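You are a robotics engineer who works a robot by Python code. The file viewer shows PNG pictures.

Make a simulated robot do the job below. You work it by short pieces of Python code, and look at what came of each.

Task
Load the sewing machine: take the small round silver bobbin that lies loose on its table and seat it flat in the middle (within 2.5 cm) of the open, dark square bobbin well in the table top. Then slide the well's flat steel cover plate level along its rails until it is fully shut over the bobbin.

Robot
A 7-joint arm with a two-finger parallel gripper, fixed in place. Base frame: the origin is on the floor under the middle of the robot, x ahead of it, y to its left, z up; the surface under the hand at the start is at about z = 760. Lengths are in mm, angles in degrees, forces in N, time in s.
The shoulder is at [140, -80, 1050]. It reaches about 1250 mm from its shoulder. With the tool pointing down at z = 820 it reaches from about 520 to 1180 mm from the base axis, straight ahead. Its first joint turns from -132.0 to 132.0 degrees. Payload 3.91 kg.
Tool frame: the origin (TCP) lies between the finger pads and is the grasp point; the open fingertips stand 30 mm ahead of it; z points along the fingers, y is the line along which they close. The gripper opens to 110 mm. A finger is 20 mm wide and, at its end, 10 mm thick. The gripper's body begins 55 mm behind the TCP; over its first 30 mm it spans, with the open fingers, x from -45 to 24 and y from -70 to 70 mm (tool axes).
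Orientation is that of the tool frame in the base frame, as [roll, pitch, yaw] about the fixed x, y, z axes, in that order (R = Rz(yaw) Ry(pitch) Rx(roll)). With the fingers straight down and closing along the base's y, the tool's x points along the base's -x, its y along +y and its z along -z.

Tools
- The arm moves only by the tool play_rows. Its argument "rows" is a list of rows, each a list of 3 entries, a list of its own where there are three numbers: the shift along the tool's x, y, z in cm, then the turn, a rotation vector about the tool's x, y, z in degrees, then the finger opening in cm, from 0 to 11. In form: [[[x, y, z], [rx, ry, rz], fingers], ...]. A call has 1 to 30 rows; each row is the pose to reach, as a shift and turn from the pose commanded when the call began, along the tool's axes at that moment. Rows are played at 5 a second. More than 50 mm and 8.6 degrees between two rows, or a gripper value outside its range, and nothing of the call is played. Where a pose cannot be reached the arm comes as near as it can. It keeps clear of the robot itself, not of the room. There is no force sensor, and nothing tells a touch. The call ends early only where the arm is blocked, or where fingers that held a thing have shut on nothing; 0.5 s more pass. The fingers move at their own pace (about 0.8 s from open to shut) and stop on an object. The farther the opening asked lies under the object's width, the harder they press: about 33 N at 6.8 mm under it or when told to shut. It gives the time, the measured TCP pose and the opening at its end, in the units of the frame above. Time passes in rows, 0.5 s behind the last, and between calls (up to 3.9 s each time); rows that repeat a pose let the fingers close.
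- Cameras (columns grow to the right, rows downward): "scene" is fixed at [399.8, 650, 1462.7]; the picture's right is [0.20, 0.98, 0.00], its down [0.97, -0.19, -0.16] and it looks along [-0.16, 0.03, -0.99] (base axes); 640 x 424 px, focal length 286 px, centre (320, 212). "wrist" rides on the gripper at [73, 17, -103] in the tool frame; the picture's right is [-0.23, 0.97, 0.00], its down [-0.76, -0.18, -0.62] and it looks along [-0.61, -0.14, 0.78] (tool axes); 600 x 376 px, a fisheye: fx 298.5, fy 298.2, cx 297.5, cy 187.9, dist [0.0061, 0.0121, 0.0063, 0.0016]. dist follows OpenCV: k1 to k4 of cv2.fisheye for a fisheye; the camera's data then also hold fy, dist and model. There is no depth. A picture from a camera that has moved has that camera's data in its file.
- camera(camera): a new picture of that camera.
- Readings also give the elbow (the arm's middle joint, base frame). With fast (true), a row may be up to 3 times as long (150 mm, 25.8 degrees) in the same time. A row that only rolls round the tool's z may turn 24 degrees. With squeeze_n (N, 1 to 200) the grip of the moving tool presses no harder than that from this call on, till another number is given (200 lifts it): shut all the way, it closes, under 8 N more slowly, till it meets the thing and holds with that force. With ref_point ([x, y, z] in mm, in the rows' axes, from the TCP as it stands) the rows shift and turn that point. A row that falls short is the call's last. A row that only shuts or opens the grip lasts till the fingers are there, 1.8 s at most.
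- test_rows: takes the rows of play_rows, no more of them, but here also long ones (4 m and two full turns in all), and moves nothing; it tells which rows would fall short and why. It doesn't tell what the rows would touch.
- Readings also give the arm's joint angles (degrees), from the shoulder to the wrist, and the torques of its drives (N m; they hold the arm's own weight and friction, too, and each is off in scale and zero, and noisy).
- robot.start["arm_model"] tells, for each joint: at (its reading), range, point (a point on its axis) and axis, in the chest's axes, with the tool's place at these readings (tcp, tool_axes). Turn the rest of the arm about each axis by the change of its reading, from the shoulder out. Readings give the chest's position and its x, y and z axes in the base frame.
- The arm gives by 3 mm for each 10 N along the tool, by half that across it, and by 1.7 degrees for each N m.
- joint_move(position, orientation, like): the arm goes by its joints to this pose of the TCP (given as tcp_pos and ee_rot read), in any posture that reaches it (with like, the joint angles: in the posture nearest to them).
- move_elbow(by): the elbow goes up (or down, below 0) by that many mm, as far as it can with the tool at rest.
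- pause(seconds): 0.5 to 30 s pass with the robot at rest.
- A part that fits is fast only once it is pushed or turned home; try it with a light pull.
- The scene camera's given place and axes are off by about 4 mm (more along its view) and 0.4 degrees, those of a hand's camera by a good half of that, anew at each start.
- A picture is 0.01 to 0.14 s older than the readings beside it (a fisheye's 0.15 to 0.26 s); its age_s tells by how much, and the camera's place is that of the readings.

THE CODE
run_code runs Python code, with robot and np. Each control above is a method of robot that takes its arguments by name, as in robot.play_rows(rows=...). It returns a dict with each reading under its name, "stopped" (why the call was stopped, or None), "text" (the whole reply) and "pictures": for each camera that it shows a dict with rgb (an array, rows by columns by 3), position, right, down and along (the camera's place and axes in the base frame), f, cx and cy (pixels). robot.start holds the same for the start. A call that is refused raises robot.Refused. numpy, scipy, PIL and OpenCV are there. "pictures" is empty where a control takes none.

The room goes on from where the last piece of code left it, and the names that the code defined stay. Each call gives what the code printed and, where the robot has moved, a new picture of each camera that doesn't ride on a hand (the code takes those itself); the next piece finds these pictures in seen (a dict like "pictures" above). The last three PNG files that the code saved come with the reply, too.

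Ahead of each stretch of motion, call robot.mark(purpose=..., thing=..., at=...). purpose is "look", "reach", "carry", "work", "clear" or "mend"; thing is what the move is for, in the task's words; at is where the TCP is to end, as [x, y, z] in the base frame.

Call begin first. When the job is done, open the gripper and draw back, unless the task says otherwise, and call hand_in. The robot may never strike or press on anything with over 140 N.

Request:
begin()

```text
The code runs in /workdir/runs/start0.
t: 0.0
tcp_pos: [260.1, 701.5, 973.4]
ee_rot: [-180.0, -0.1, -179.9]
gripper_width: 110.0
joint angles: [-81.0, 38.0, 0.4, 89.6, -0.3, 52.4, 81.6]
joint torques: [0.61, -42.22, 1.06, -15.03, 0.64, 0.39, -0.45]
elbow: [200.0, 280.7, 1449.1]
chest position: [140.2, 0.3, 1049.9]
chest axes: [[1.0, 0.0, 0.0], [0.0, 1.0, 0.0], [0.0, 0.0, 1.0]]
at 0 s; pictures: scene
```

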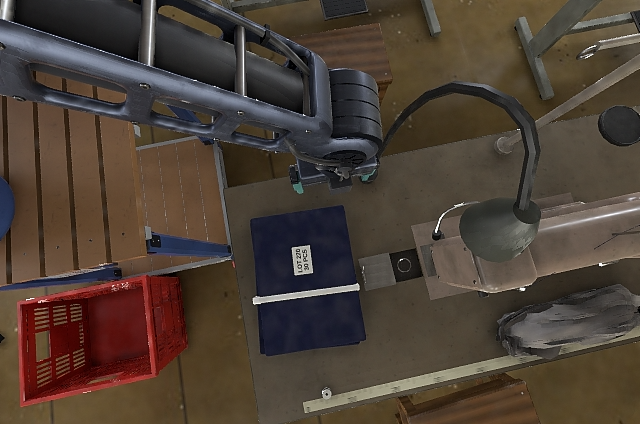

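```python
from PIL import Image
import cv2
print({k:v for k,v in robot.start.items() if k not in('pictures',)})
s=robot.start['pictures']['scene']
print({k:v for k,v in s.items() if k!='rgb'})
im=Image.fromarray(s['rgb'])
im.resize((1920,1272),Image.LANCZOS).save('s_full.png')
im.crop((330,200,490,320)).resize((1440,1080),Image.BICUBIC).save('s_well.png')
w=robot.camera(camera='wrist')
print({k:v for k,v in w['pictures']['wrist'].items() if k!='rgb'})
Image.fromarray(w['pictures']['wrist']['rgb']).resize((1500,940),Image.LANCZOS).save('w.png')
```

```text
{'stopped': None, 'text': 't: 0.0\ntcp_pos: [260.1, 701.5, 973.4]\nee_rot: [-180.0, -0.1, -179.9]\ngripper_width: 110.0\njoint angles: [-81.0, 38.0, 0.4, 89.6, -0.3, 52.4, 81.6]\njoint torques: [0.61, -42.22, 1.06, -15.03, 0.64, 0.39, -0.45]\nelbow: [200.0, 280.7, 1449.1]\nchest position: [140.2, 0.3, 1049.9]\nchest axes: [[1.0, 0.0, 0.0], [0.0, 1.0, 0.0], [0.0, 0.0, 1.0]]', 't': 0.0, 'tcp_pos': [260.1, 701.5, 973.4], 'ee_rot': [-180.0, -0.1, -179.9], 'gripper_width': 110.0, 'joint angles': [-81.0, 38.0, 0.4, 89.6, -0.3, 52.4, 81.6], 'joint torques': [0.61, -42.22, 1.06, -15.03, 0.64, 0.39, -0.45], 'elbow': [200.0, 280.7, 1449.1], 'chest position': [140.2, 0.3, 1049.9], 'chest axes': [[1.0, 0.0, 0.0], [0.0, 1.0, 0.0], [0.0, 0.0, 1.0]], 'arm_model': {'at': [-81.0, 38.04, 0.44, 89.6, -0.35, 52.35, 81.56], 'range': [[-129.0, 129.0], [-84.0, 118.0], [-147.0, 147.0], [2.0, 147.0], [-164.0, 164.0], [-115.0, 115.0], [-172.0, 172.0]], 'point': [[0.0, -80.0, -169.8], [0.0, -80.0, 0.2], [15.6, 18.7, 128.0], [57.3, 283.8, 398.7], [80.1, 435.8, 336.4], [119.6, 701.7, 129.1], [119.6, 701.7, 59.1]], 'axis': [[0.0, 0.0, -1.0], [-0.9877, 0.1565, 0.0], [0.0964, 0.6086, 0.7876], [-0.9886, 0.1505, 0.0047], [0.1163, 0.7833, -0.6107], [-0.9892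, 0.1468, -0.0001], [0.0001, 0.0, -1.0]], 'slides': [False, False, False, False, False, False, False], 'tcp': [119.6, 701.7, -75.9], 'tool_axes': [[-1.0, 0.0, -0.0001], [0.0, 1.0, 0.0], [0.0001, 0.0, -1.0]]}}
{'position': array([ 399.8,  650. , 1462.7]), 'right': array([0.1966, 0.9805, 0.    ]), 'down': array([ 0.9672, -0.1939, -0.164 ]), 'along': array([-0.1608,  0.0322, -0.9865]), 'f': 286.4, 'cx': 320.0, 'cy': 212.0, 'age_s': 0.068}
{'position': array([ 185.4,  718.6, 1076.3]), 'right': array([2.267e-01, 9.739e-01, 1.000e-04]), 'down': array([ 0.7621, -0.1774,  0.6226]), 'along': array([ 0.6065, -0.1411, -0.7825]), 'f': 298.5, 'cx': 297.5, 'cy': 187.9, 'fy': 298.2, 'dist': array([0.0061, 0.0121, 0.0063, 0.0016]), 'model': 'fisheye', 'age_s': 0.226}
at 0 s; pictures: s_full.png, s_well.png, w.png
```

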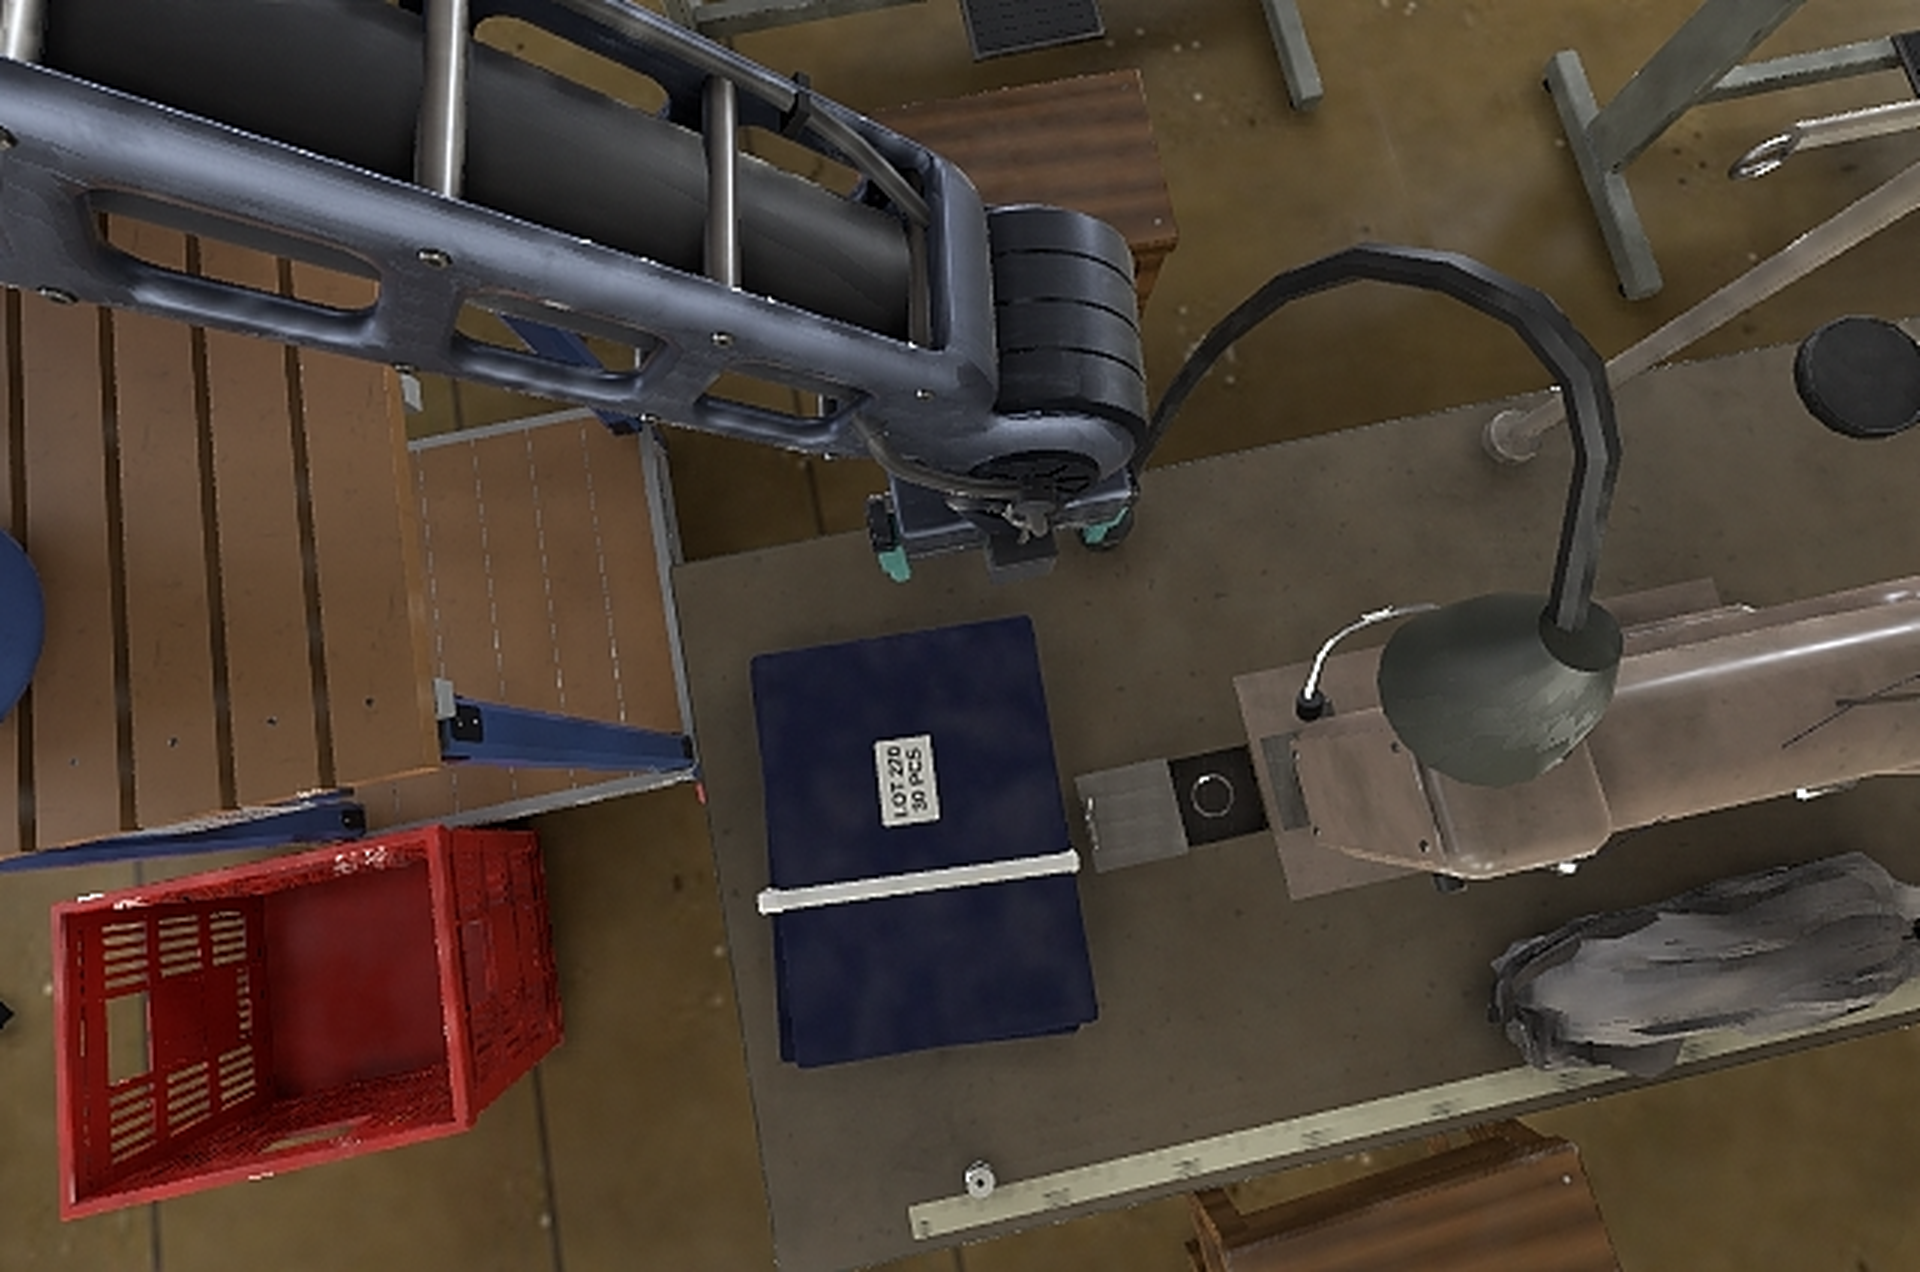

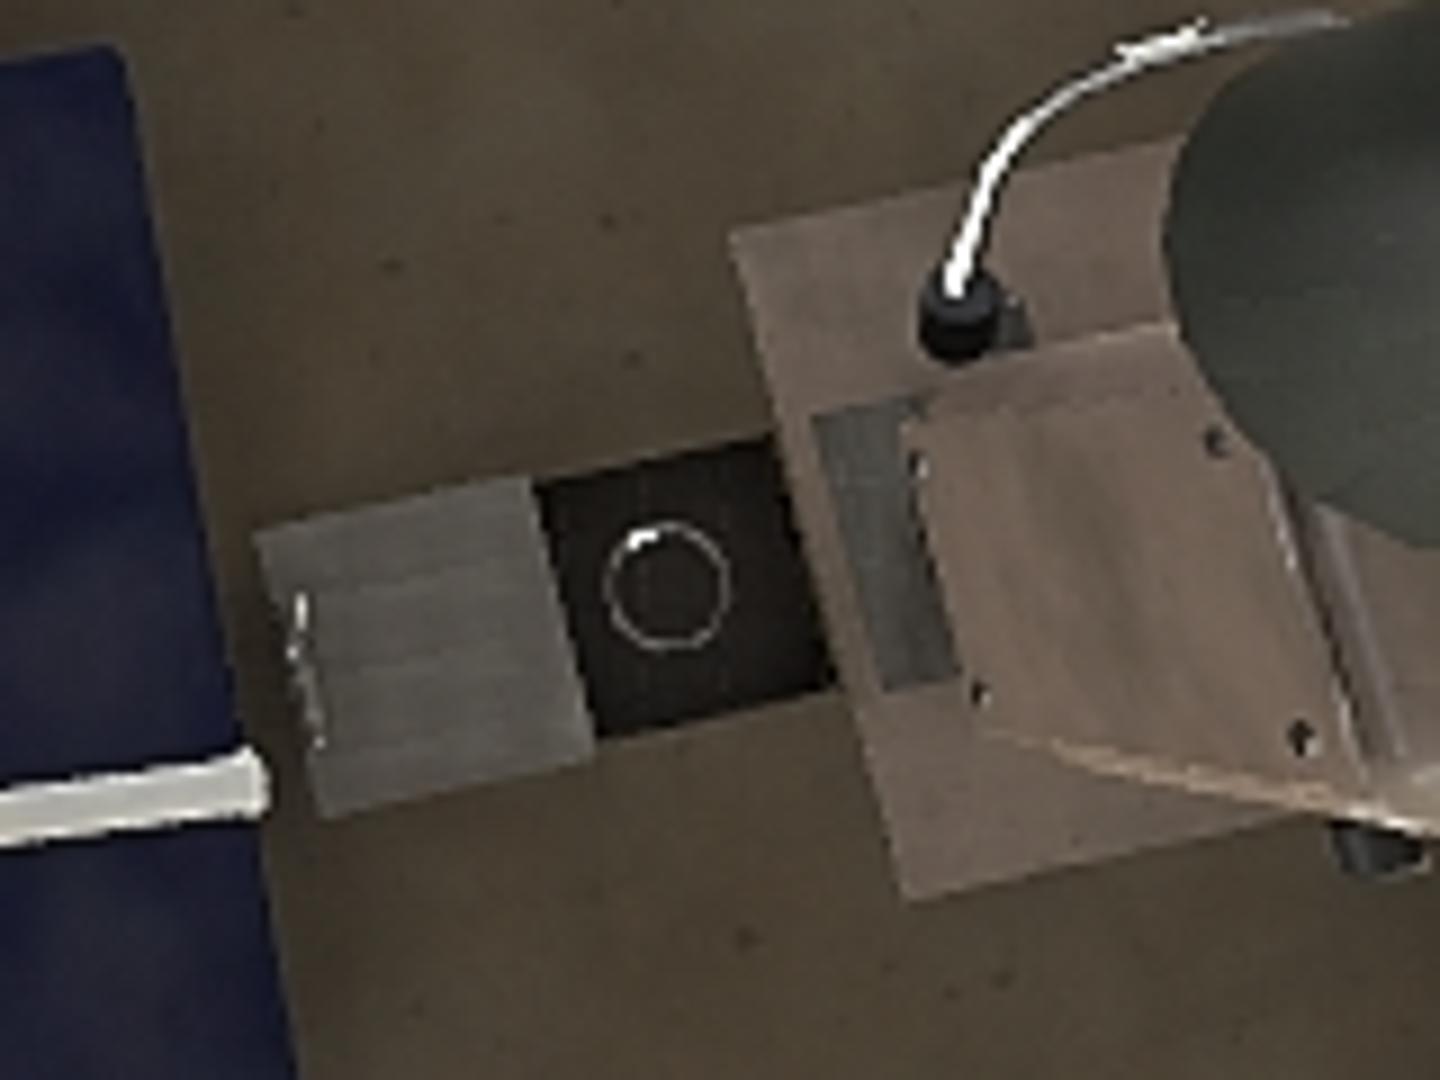

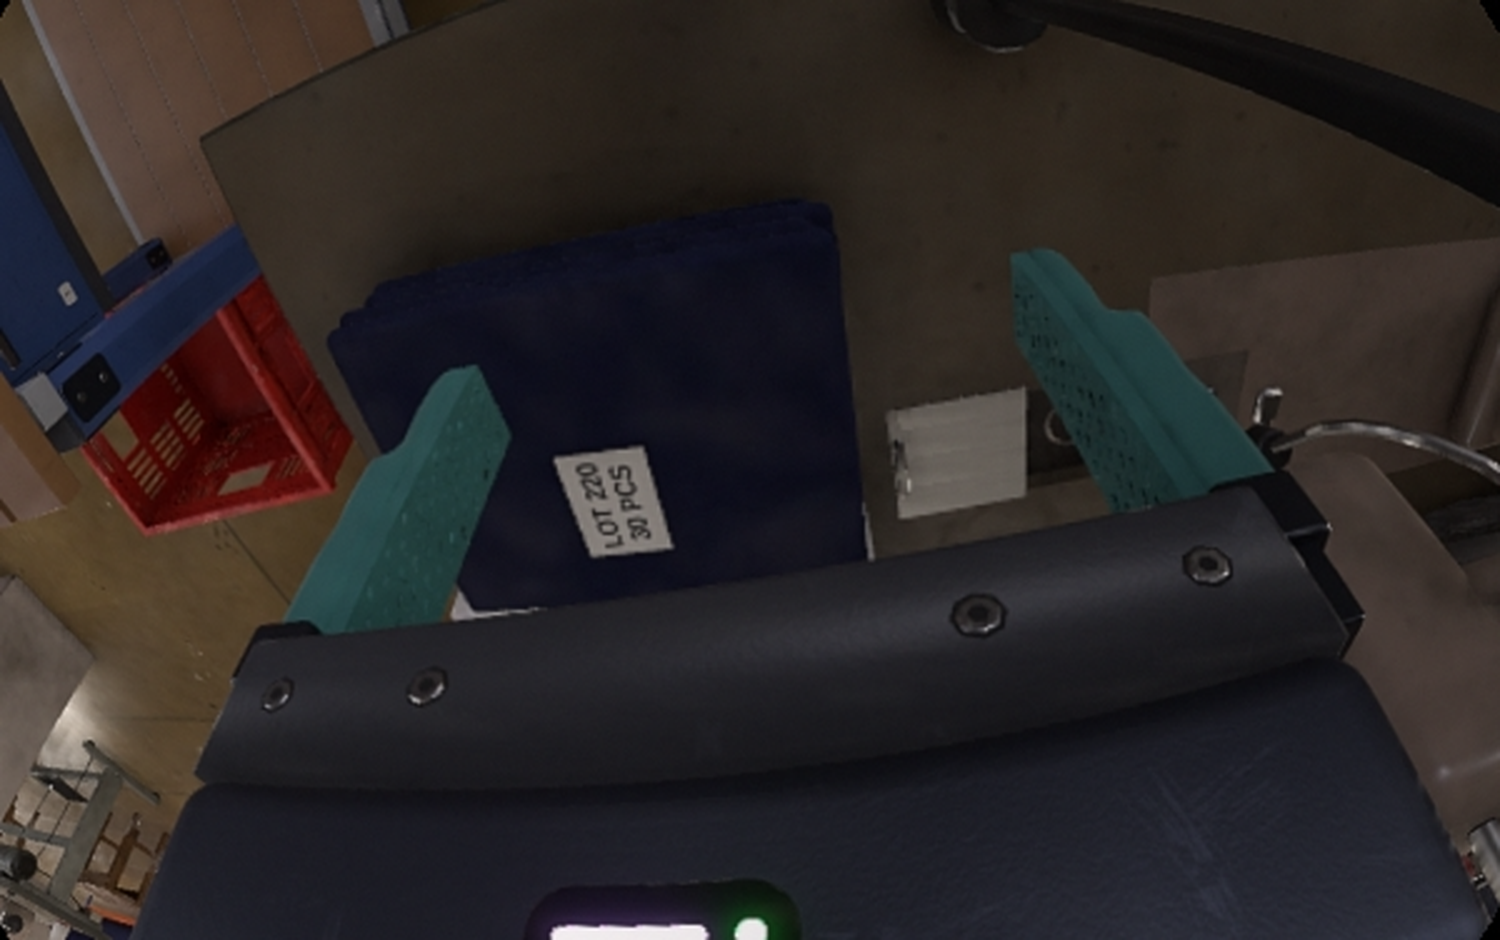

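```python
from scipy.spatial.transform import Rotation as Rot
np.set_printoptions(precision=1,suppress=True,linewidth=150)
def ray(c,u,v):
    if c.get('model')=='fisheye':
        K=np.array([[c['f'],0,c['cx']],[0,c['fy'],c['cy']],[0,0,1.]])
        x=(u-c['cx'])/c['f'];y=(v-c['cy'])/c['fy']
        td=np.hypot(x,y);t=td;k=c['dist']
        for _ in range(20):
            t=td/(1+k[0]*t**2+k[1]*t**4+k[2]*t**6+k[3]*t**8)
        s_=np.sin(t)/max(td,1e-9)
        d=np.array(c['right'])*x*s_+np.array(c['down'])*y*s_+np.array(c['along'])*np.cos(t)
    else:
        d=np.array(c['right'])*(u-c['cx'])/c['f']+np.array(c['down'])*(v-c['cy'])/c['f']+np.array(c['along'])
    return np.array(c['position'],float),d/np.linalg.norm(d)
def onz(c,u,v,z):
    o,d=ray(c,u,v);return o+d*(z-o[2])/d[2]
def proj(c,P):
    q=np.array(P,float)-c['position'];x,y,z=q@c['right'],q@c['down'],q@c['along']
    if c.get('model')=='fisheye':
        r=np.hypot(x,y);t=np.arctan2(r,z);k=c['dist'];td=t*(1+k[0]*t**2+k[1]*t**4+k[2]*t**6+k[3]*t**8)
        return np.array([c['cx']+c['f']*td*x/r,c['cy']+c['fy']*td*y/r])
    return np.array([c['cx']+c['f']*x/z,c['cy']+c['f']*y/z])
def tri(obs):
    A=np.zeros((3,3));b=np.zeros(3);rs=[]
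    for c,u,v in obs:
        o,d=ray(c,u,v);M=np.eye(3)-np.outer(d,d);A+=M;b+=M@o;rs.append((o,M))
    P=np.linalg.solve(A,b)
    return P,[round(float(np.linalg.norm(M@(P-o))),1) for o,M in rs]
def zoom(c,box,name,k=8,gain=1.0,grid=10):
    from PIL import ImageDraw
    a=c['rgb'].astype(float)
    if gain!=1: a=255*(a/255)**(1/gain)
    im=Image.fromarray(a.clip(0,255).astype(np.uint8)).crop(box).resize(((box[2]-box[0])*k,(box[3]-box[1])*k),Image.BICUBIC)
    d=ImageDraw.Draw(im)
    for u in range((box[0]//grid+1)*grid,box[2],grid):
        X=(u-box[0]+.5)*k;d.line([X,0,X,10],fill='yellow');d.text((X+2,10),str(u),fill='yellow')
    for v in range((box[1]//grid+1)*grid,box[3],grid):
        Y=(v-box[1]+.5)*k;d.line([0,Y,10,Y],fill='yellow');d.text((12,Y-5),str(v),fill='yellow')
    im.save(name)
S0=s;W0=w['pictures']['wrist']
def sz(X,Y): return (330+X/9-.5,200+Y/9-.5)
def wz(X,Y): return (X/2.5-.5,Y/2.5-.5)
for n,a,b in [('plate -x-y',(254,535),(887,411)),('plate -x+y',(528,474),(1025,388)),('plate +x+y',(596,760),(1027,497)),('plate +x-y',(324,818),(898,519)),('bed corner',(729,233),(1150,278)),('stack corner',(120,45),(835,235))]:
    print(n,tri([(S0,*sz(*a)),(W0,*wz(*b))]),onz(S0,*sz(*a),760))
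for n,a in [('well',(535,485)),('well',(772,432)),('well',(838,685)),('well',(595,740)),('ring',(668,585)),('ridge',(300,595)),('ridge',(320,745))]:
    print(n,onz(S0,*sz(*a),760),onz(S0,*sz(*a),745))
print('bobbin',onz(S0,326.3,393,770))
print('table corner',tri([(S0,675/3-.5,567/3-.5),(W0,*wz(202,140))]))
print('label',tri([(S0,875/3-.5,741/3-.5),(W0,*wz(555,458))]),tri([(S0,941/3-.5,819/3-.5),(W0,*wz(674,548))]))
zoom(S0,(300,370,360,415),'a.png',k=20)
zoom(W0,(330,110,600,260),'b.png',k=6,gain=1.5)
zoom(S0,(370,70,640,320),'c.png',k=5,gain=1.3)
```

```text
plate -x-y (array([416.5, 742. , 748.6]), [0.7, 0.7]) [416.2 739.8 760. ]
plate -x+y (array([415. , 818.2, 752.6]), [0.5, 0.5]) [414.9 815.9 760. ]
plate +x+y (array([492.2, 818.5, 754.4]), [1.2, 1.2]) [491.5 816.  760. ]
plate +x-y (array([492.8, 741.7, 752.5]), [1.2, 1.2]) [491.9 741.9 760. ]
bed corner (array([361.2, 889.3, 751.5]), [1.1, 1.1]) [362.  885.3 760. ]
stack corner (array([287.3, 727.7, 813.7]), [1.4, 1.4]) [277.9 732.6 760. ]
well [418.1 817.1 760. ] [418.5 820.7 745. ]
well [416.9 883.4 760. ] [417.3 888.3 745. ]
well [485.3 883.9 760. ] [487.1 888.8 745. ]
well [486.4 816.9 760. ] [488.3 820.5 745. ]
ring [450.9 845.8 760. ] [452. 850. 745.]
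ridge [434.1 748.5 760. ] [434.8 750.6 745. ]
ridge [473.3 745.  760. ] [474.9 747.1 745. ]
bobbin [688.8 606.3 770. ]
table corner (array([172.5, 443.8, 748.5]), [3.0, 3.0])
label (array([358.6, 592.2, 819.1]), [0.4, 0.4]) (array([424. , 628.8, 818.8]), [1.0, 1.0])
at 0 s; pictures: a.png, b.png, c.png
```

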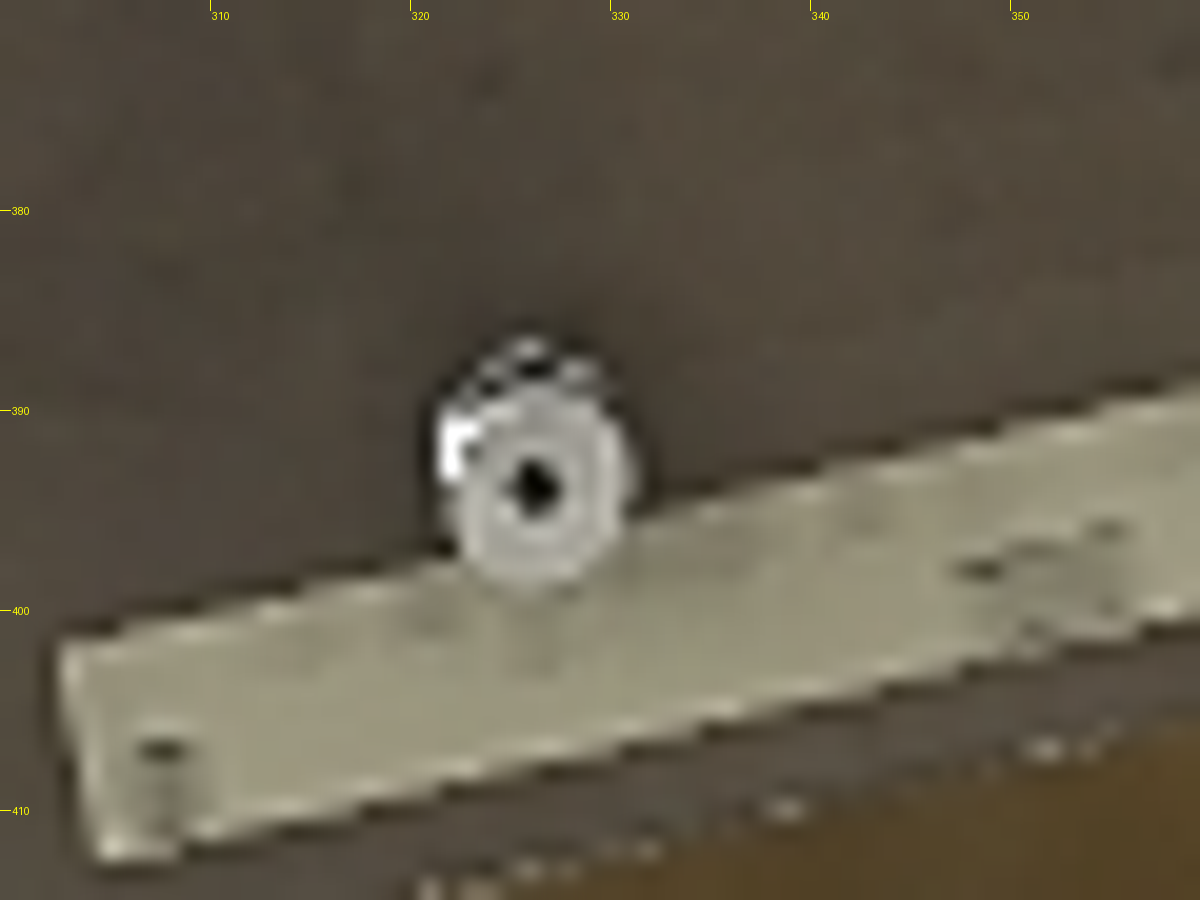

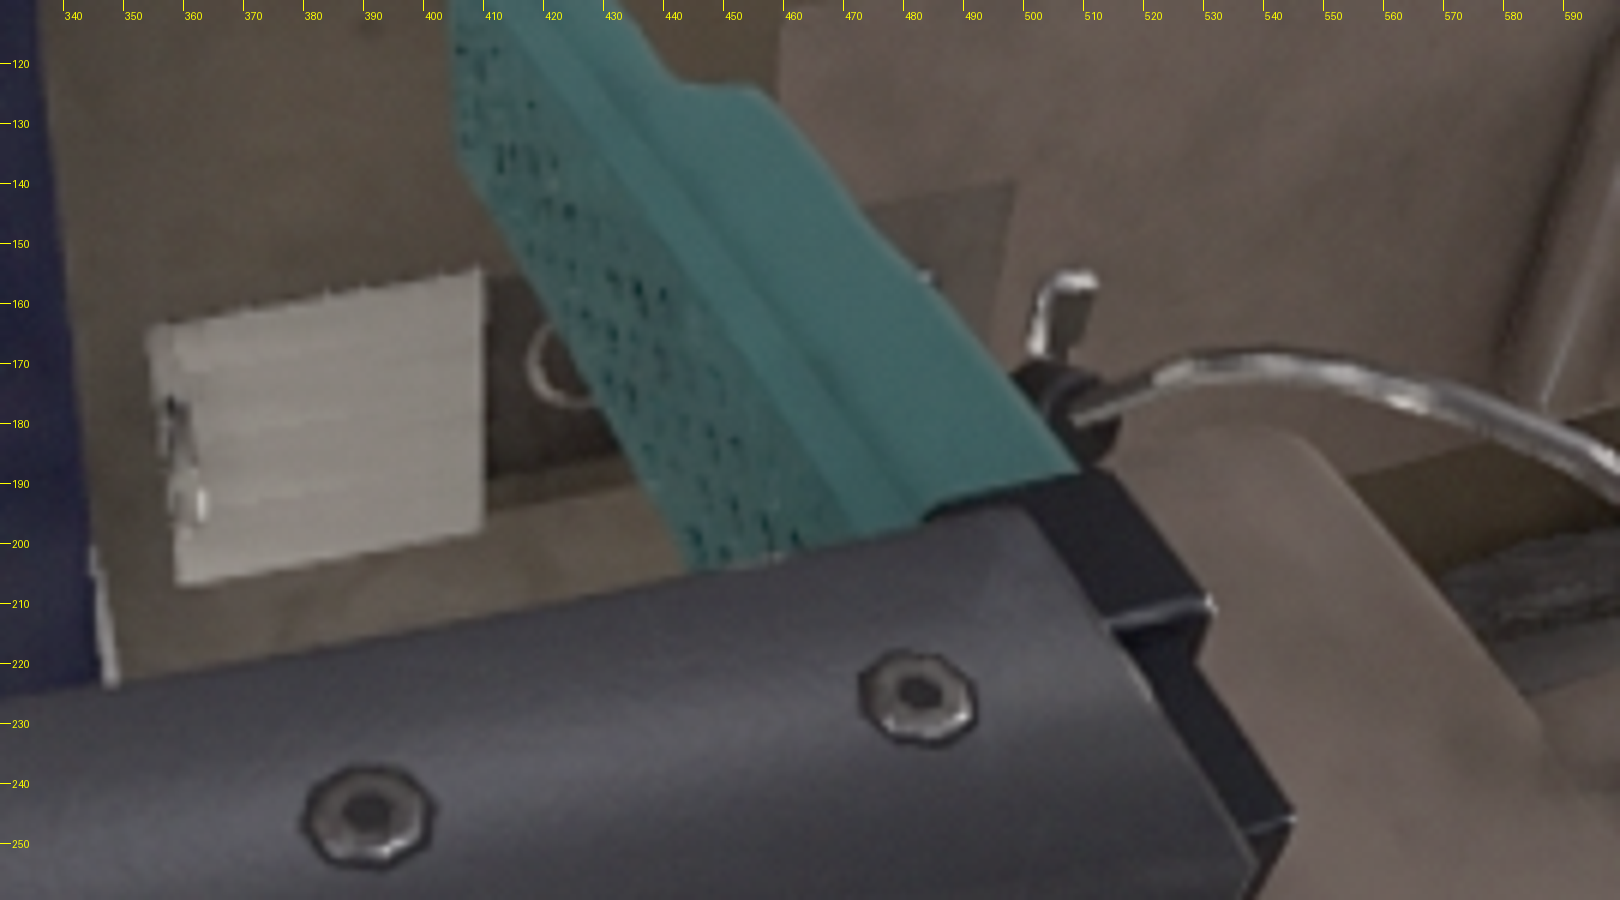

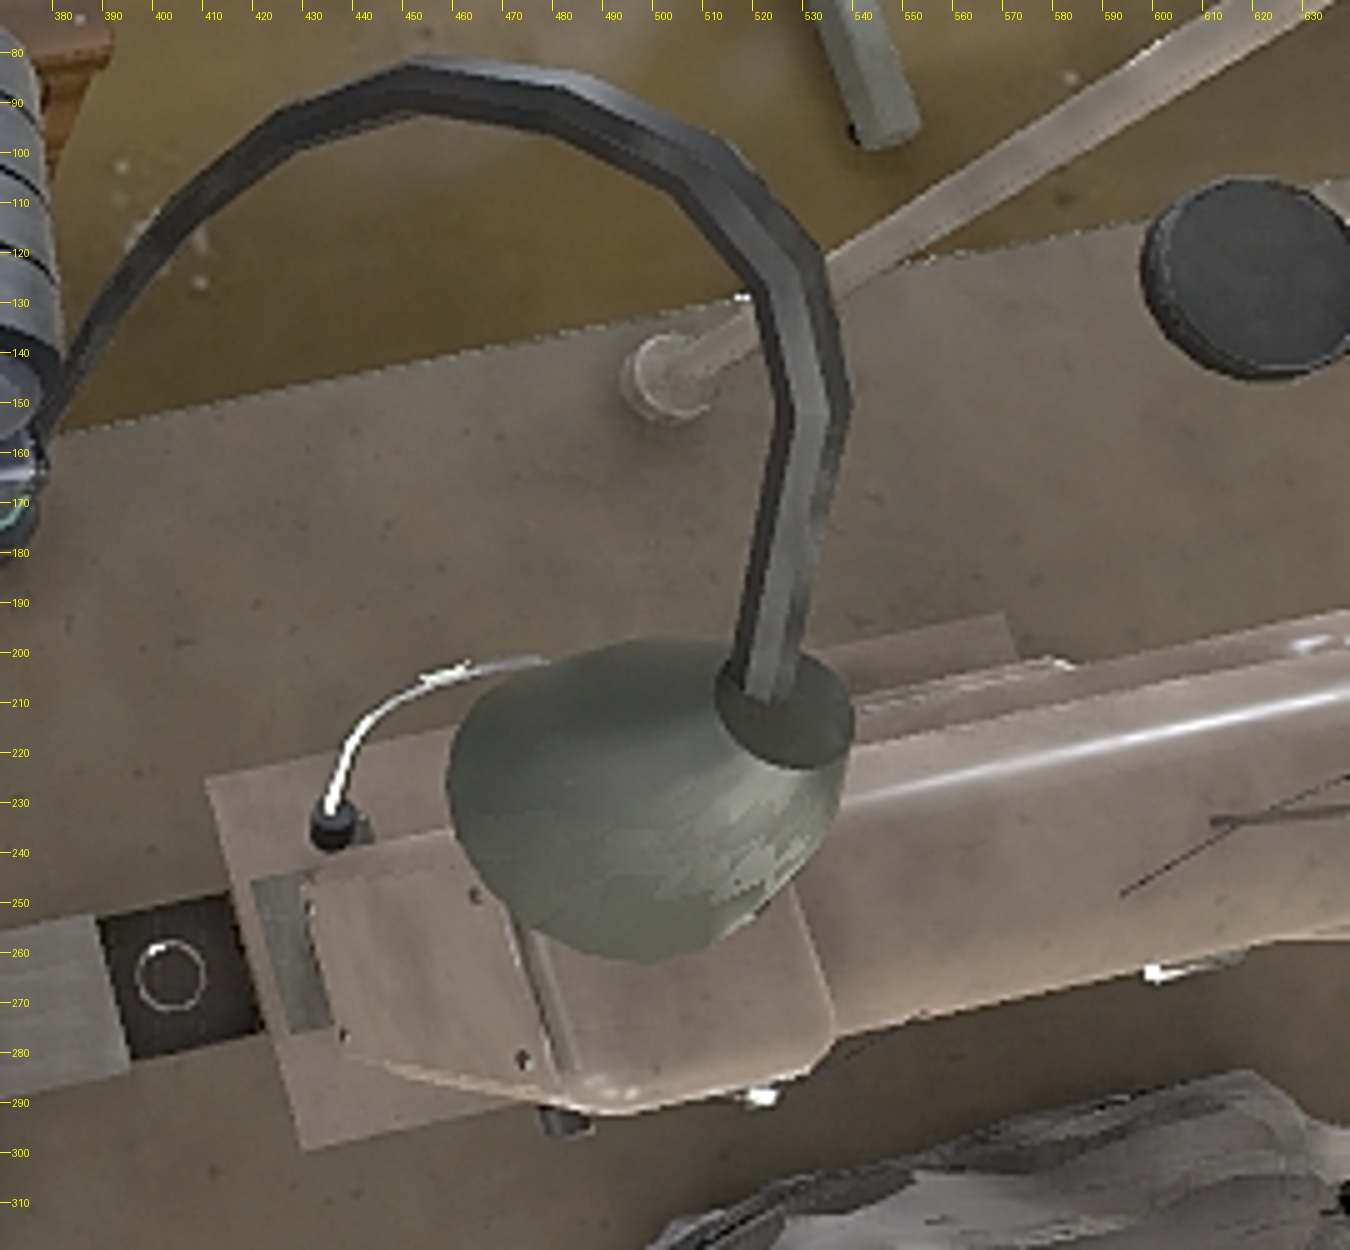

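```python
print('knob',tri([(S0,436,235),(W0,507,178)]))
print('lamp base',onz(W0,*wz(995,10),765))
for Y in (885,895,905,915):
    out=[]
    for u,v in [(432,251),(438,276),(464.5,248.5),(474,281.5),(430,246),(481,290)]:
        o,d=ray(S0,u,v);out.append(o+d*(Y-o[1])/d[1])
    print(Y,*out)
R0=np.diag([-1.,1,-1])
def RR(yaw,tilt=0):
    # tilt>0: fingers point away from the camera side (wrist leans to the camera side)
    return Rot.from_euler('z',yaw,degrees=True).as_matrix()@R0@Rot.from_euler('y',-tilt,degrees=True).as_matrix()
Rs=Rot.from_euler('xyz',robot.start['ee_rot'],degrees=True).as_matrix();Ps=np.array(robot.start['tcp_pos'])
camT={k:Rs.T@W0[k] for k in('right','down','along')};camT['position']=Rs.T@(W0['position']-Ps)
print(camT, RR(90,15).round(2).tolist())
def simcam(P,R):
    c=dict(W0)
    for k in('right','down','along'):c[k]=R@camT[k]
    c['position']=np.array(P)+R@camT['position'];return c
pts={'well':(452,851,745),'ridge':(454,748,760),'headlow-':(420,900,830),'headlow+':(485,900,830),'headtop':(420,900,1000),'bob':(689,606,765)}
for P,y,t in [((400,670,955),30,5),((470,655,940),45,8),((470,655,940),60,10),((450,660,950),90,15),((689,590,850),90,15)]:
    c=simcam(P,RR(y,t));print(P,y,t,{k:proj(c,v).round().tolist() for k,v in pts.items()})
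```

```text
knob (array([396.8, 904.2, 853.7]), [2.2, 2.2])
lamp base [219.1 813.7 765. ]
885 [428.7 885.  853.6] [481.4 885.  850.7] [428.7 885.  991.3] [482.2 885.  992. ] [417.8 885.  849.9] [ 494.2  885.  1006. ]
895 [429.9 895.  827.7] [484.8 895.  824.6] [429.9 895.  971.2] [485.7 895.  972. ] [418.6 895.  823.8] [498.2 895.  986.6]
905 [431.1 905.  801.8] [488.3 905.  798.6] [431.1 905.  951.2] [489.2 905.  951.9] [419.3 905.  797.7] [502.2 905.  967.1]
915 [432.3 915.  775.9] [491.8 915.  772.5] [432.3 915.  931.1] [492.7 915.  931.9] [420.1 915.  771.7] [506.2 915.  947.7]
{'right': array([-0.2,  1. , -0. ]), 'down': array([-0.8, -0.2, -0.6]), 'along': array([-0.6, -0.1,  0.8]), 'position': array([  74.8,   17.2, -102.8])} [[-0.0, -1.0, 0.0], [-0.97, 0.0, 0.26], [-0.26, 0.0, -0.97]]
(400, 670, 955) 30 5 {'well': [419.0, 128.0], 'ridge': [347.0, 111.0], 'headlow-': [491.0, 160.0], 'headlow+': [459.0, 200.0], 'headtop': [574.0, 298.0], 'bob': [201.0, 223.0]}
(470, 655, 940) 45 8 {'well': [437.0, 115.0], 'ridge': [379.0, 77.0], 'headlow-': [508.0, 161.0], 'headlow+': [466.0, 196.0], 'headtop': [589.0, 304.0], 'bob': [171.0, 175.0]}
(470, 655, 940) 60 10 {'well': [407.0, 135.0], 'ridge': [363.0, 89.0], 'headlow-': [466.0, 191.0], 'headlow+': [420.0, 216.0], 'headtop': [522.0, 331.0], 'bob': [133.0, 144.0]}
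(450, 660, 950) 90 15 {'well': [318.0, 145.0], 'ridge': [302.0, 91.0], 'headlow-': [355.0, 212.0], 'headlow+': [307.0, 221.0], 'headtop': [377.0, 345.0], 'bob': [57.0, 56.0]}
(689, 590, 850) 90 15 {'well': [496.0, 201.0], 'ridge': [525.0, 164.0], 'headlow-': [522.0, 263.0], 'headlow+': [486.0, 273.0], 'headtop': [557.0, 376.0], 'bob': [296.0, 93.0]}
at 0 s; pictures: none, as the robot has not moved
```

```python
print('rack',tri([(S0,467/3-.5,720/3-.5),(W0,*wz(90,385))]))
from scipy.spatial.transform import Slerp
from scipy.interpolate import PchipInterpolator
cmd={'P':np.array([260.0,701.7,973.7]),'R':RR(0),'g':110.}
def rows_for(poses):
    rows=[]
    for P,R,g in poses:
        d=cmd['R'].T@(np.array(P)-cmd['P'])/10
        rv=Rot.from_matrix(cmd['R'].T@R).as_rotvec(degrees=True)
        rows.append([[round(float(x),3) for x in d],[round(float(x),3) for x in rv],round(float(g)/10,2)])
    return rows
def ease(t): return 0.5*(t*t*(3-2*t))+0.5*t
def line(P,R,g,n,e=ease):
    sl=Slerp([0,1],Rot.from_matrix([cmd['R'],R]));out=[]
    for i in range(1,n+1):
        t=min(1,e(i/n));out.append((cmd['P']+(np.array(P)-cmd['P'])*t,sl(t).as_matrix(),cmd['g']+(g-cmd['g'])*t))
    return out
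def play(poses,**k):
    r=robot.play_rows(rows=rows_for(poses),**k)
    cmd['P'],cmd['R'],cmd['g']=np.array(poses[-1][0],float),poses[-1][1],poses[-1][2]
    print(r['text']);print('cmd',cmd['P'],Rot.from_matrix(cmd['R']).as_euler('xyz',degrees=True),'stopped',r['stopped'])
    return r
def wpic(name='w.png',gain=1.3):
    c=robot.camera(camera='wrist')['pictures']['wrist']
    zoom(c,(0,0,600,376),name,k=3,gain=gain,grid=20);return c
TILT=14
p=line((470,656,935),RR(52,8),70,8)
print(robot.test_rows(rows=rows_for(p+[((689,592,840),RR(90,TILT),50),((689,600,790),RR(90,TILT),50),((600,780,880),RR(90,TILT),50),((452,844,775),RR(90,TILT),50)]))['text'])
robot.mark(purpose='reach',thing='bobbin',at=[689,600,790])
r=play(p)
W1=wpic()
```

```text
rack (array([268.8, 258.5, 753.9]), [3.3, 3.3])
every row is in reach
t: 2.2
tcp_pos: [471.0, 657.3, 931.9]
ee_rot: [-179.8, 8.0, -127.8]
gripper_width: 70.3
joint angles: [-58.9, 40.3, 10.7, 92.2, -13.9, 41.1, 24.4]
joint torques: [0.09, -45.14, 2.32, -13.84, 0.77, 0.33, -0.28]
elbow: [331.0, 250.8, 1432.9]
joints allow a turn about the tool's z of: [200.0, -230.0]
chest position: [140.3, 0.3, 1049.9]
chest axes: [[1.0, 0.0, -0.0001], [0.0, 1.0, 0.0], [0.0001, 0.0, 1.0]]
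cmd [470. 656. 935.] [-180.    8. -128.] stopped None
at 2 s; pictures: scene, w.png
```

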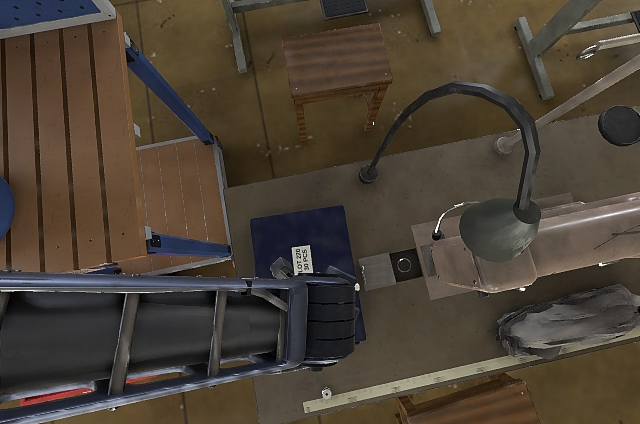

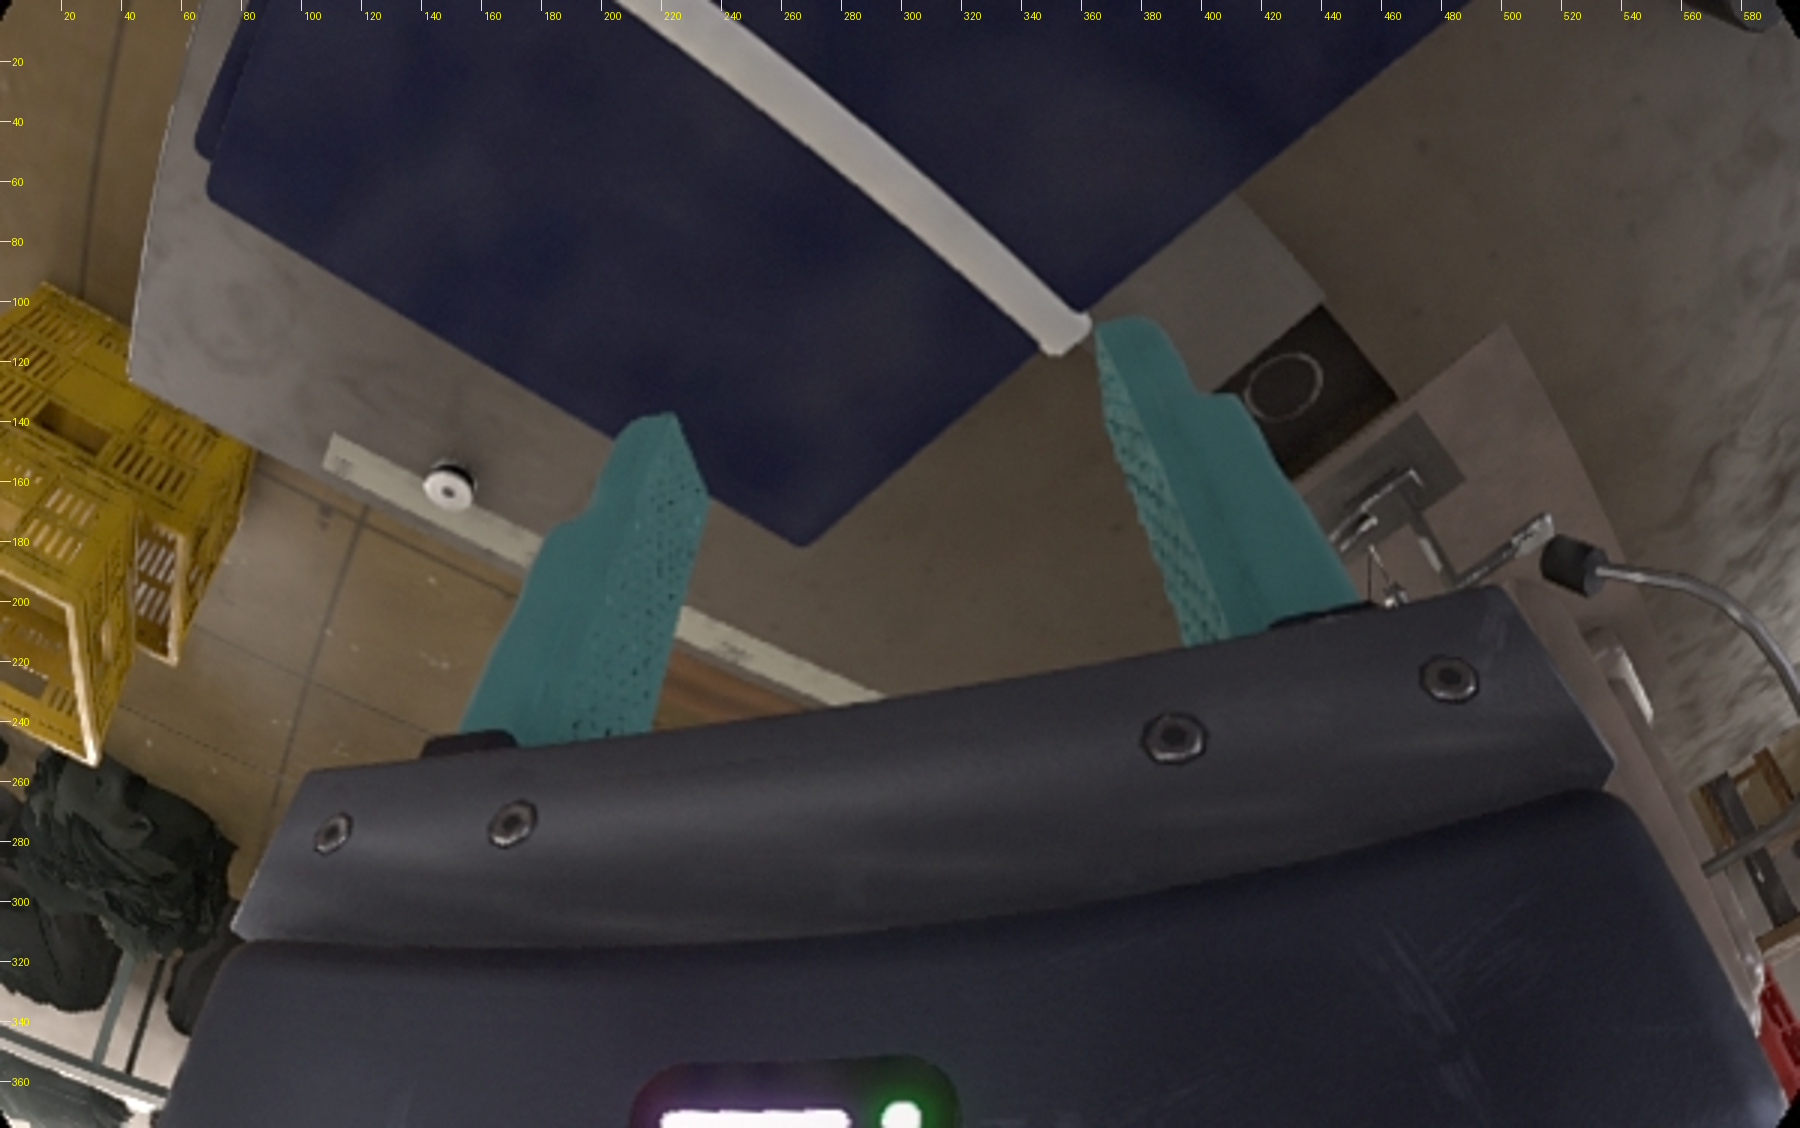

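```python
rr=robot.camera(camera='wrist');print(rr['text']);print(W1['position'],rr['pictures']['wrist']['position'])
W1=rr['pictures']['wrist']
zoom(W1,(120,140,180,185),'a.png',k=20)
zoom(W1,(390,55,550,215),'b.png',k=8,gain=1.6)
print('bobbin top',tri([(S0,326.2,393.8),(W1,149,163.5)]))
print('bed corner',tri([(W0,*wz(1150,278)),(W1,501.5,107)]),tri([(S0,*sz(729,233)),(W1,501.5,107)]))
print('ring',tri([(S0,*sz(668,585)),(W1,427.5,128.3)]))
print('knob',tri([(S0,436,235),(W0,507,178),(W1,524,188)]))
```

```text
taken
[ 403.5  600.3 1025.1] [ 403.5  600.3 1025.1]
bobbin top (array([695.2, 605. , 758.3]), [0.0, 0.0])
bed corner (array([357.3, 886.8, 759.4]), [0.5, 0.5]) (array([360.1, 884.1, 762.9]), [2.1, 2.1])
ring (array([449.9, 849.9, 746.4]), [2.0, 2.0])
knob (array([394.8, 902.6, 857. ]), [3.4, 1.7, 1.9])
at 2 s; pictures: a.png, b.png
```

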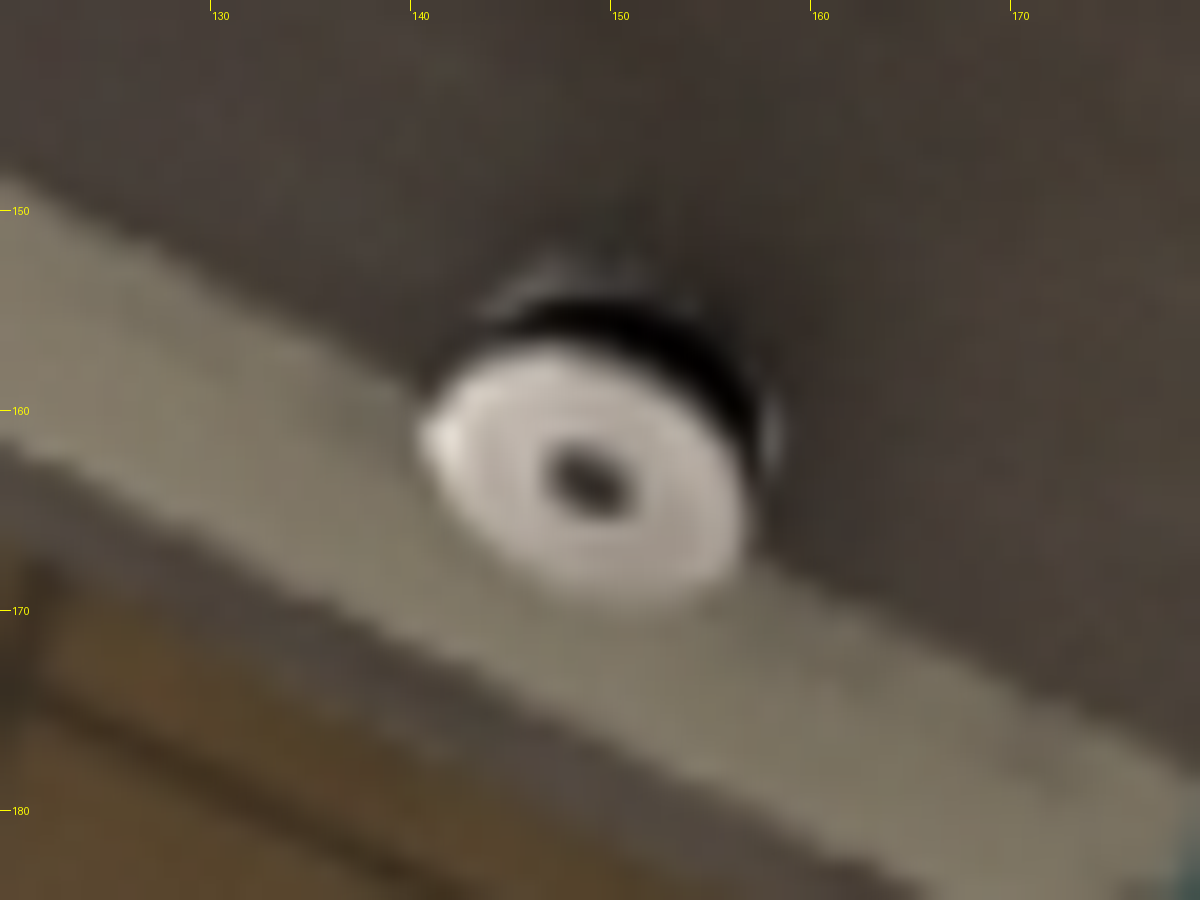

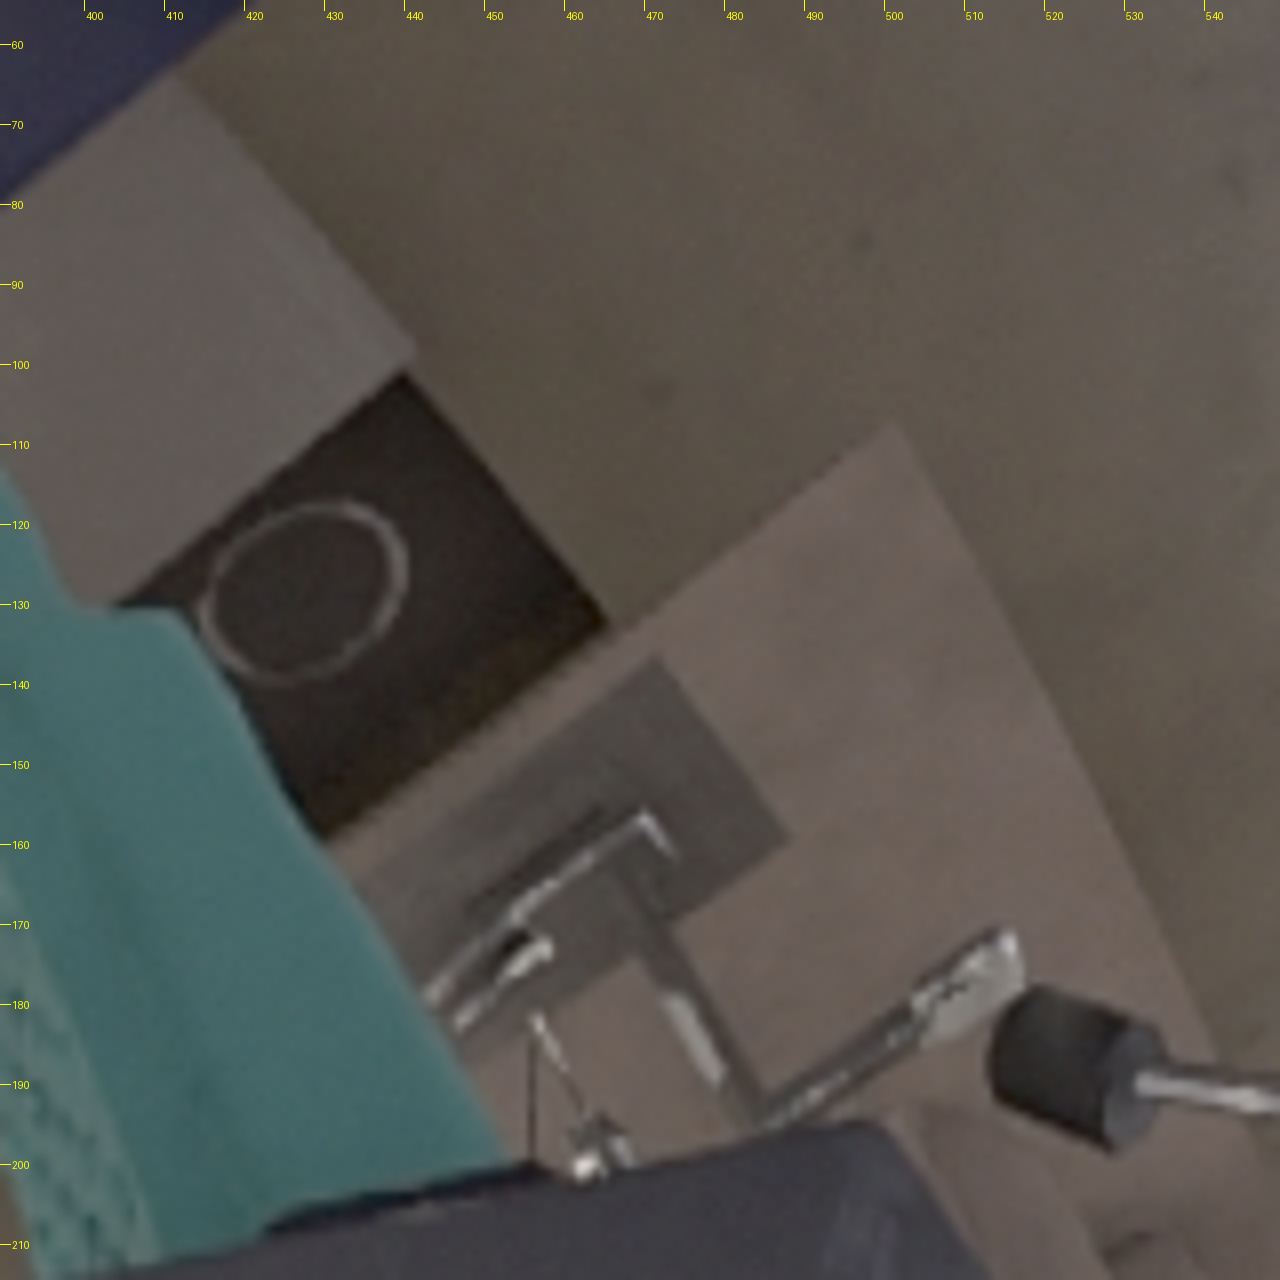

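```python
def bez(ctrl,R,g,n,e=ease,rs=(0,1),gs=(0,1)):
    C=np.array([cmd['P']]+[np.array(c,float) for c in ctrl])
    def B(t):
        c=C.copy()
        while len(c)>1:c=c[:-1]*(1-t)+c[1:]*t
        return c[0]
    ts=np.linspace(0,1,400);pp=np.array([B(t) for t in ts]);L=np.r_[0,np.cumsum(np.linalg.norm(np.diff(pp,axis=0),axis=1))]
    sl=Slerp([0,1],Rot.from_matrix([cmd['R'],R]));out=[]
    for i in range(1,n+1):
        f=min(1,e(i/n));t=np.interp(f*L[-1],L,ts)
        fr=np.clip((f-rs[0])/(rs[1]-rs[0]),0,1);fg=np.clip((f-gs[0])/(gs[1]-gs[0]),0,1)
        out.append((B(t),sl(fr).as_matrix(),cmd['g']+(g-cmd['g'])*fg))
    return out
p=bez([(670,592,925),(691,589,838)],RR(90,TILT),46,9,rs=(0,0.95))
for q in p:print(q[0])
r1=r
r=play(p);r2=r
W2=wpic()
print(robot.camera(camera='wrist').keys())
```

```text
[488.4 650.1 933.9]
[514.  642.  931.6]
[544.8 632.2 927.6]
[578.3 621.7 921. ]
[612.2 611.2 911. ]
[643.4 601.8 896.5]
[668.6 594.5 877.5]
[684.3 590.4 856. ]
[691. 589. 838.]
t: 4.5
tcp_pos: [689.7, 587.9, 836.5]
ee_rot: [179.8, 14.0, -90.0]
gripper_width: 46.1
joint angles: [-31.4, 53.6, 26.6, 84.9, -19.7, 35.7, -28.8]
joint torques: [0.01, -47.85, 7.33, -13.81, 0.61, 0.21, -0.5]
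elbow: [522.4, 178.5, 1338.2]
joints allow a turn about the tool's z of: [250.0, -170.0]
chest position: [140.3, 0.2, 1049.9]
chest axes: [[1.0, 0.0, -0.0001], [0.0, 1.0, 0.0], [0.0001, 0.0, 1.0]]
cmd [691. 589. 838.] [180.  14. -90.] stopped None
dict_keys(['stopped', 'text', 'taken', 'pictures'])
at 5 s; pictures: scene, w.png
```

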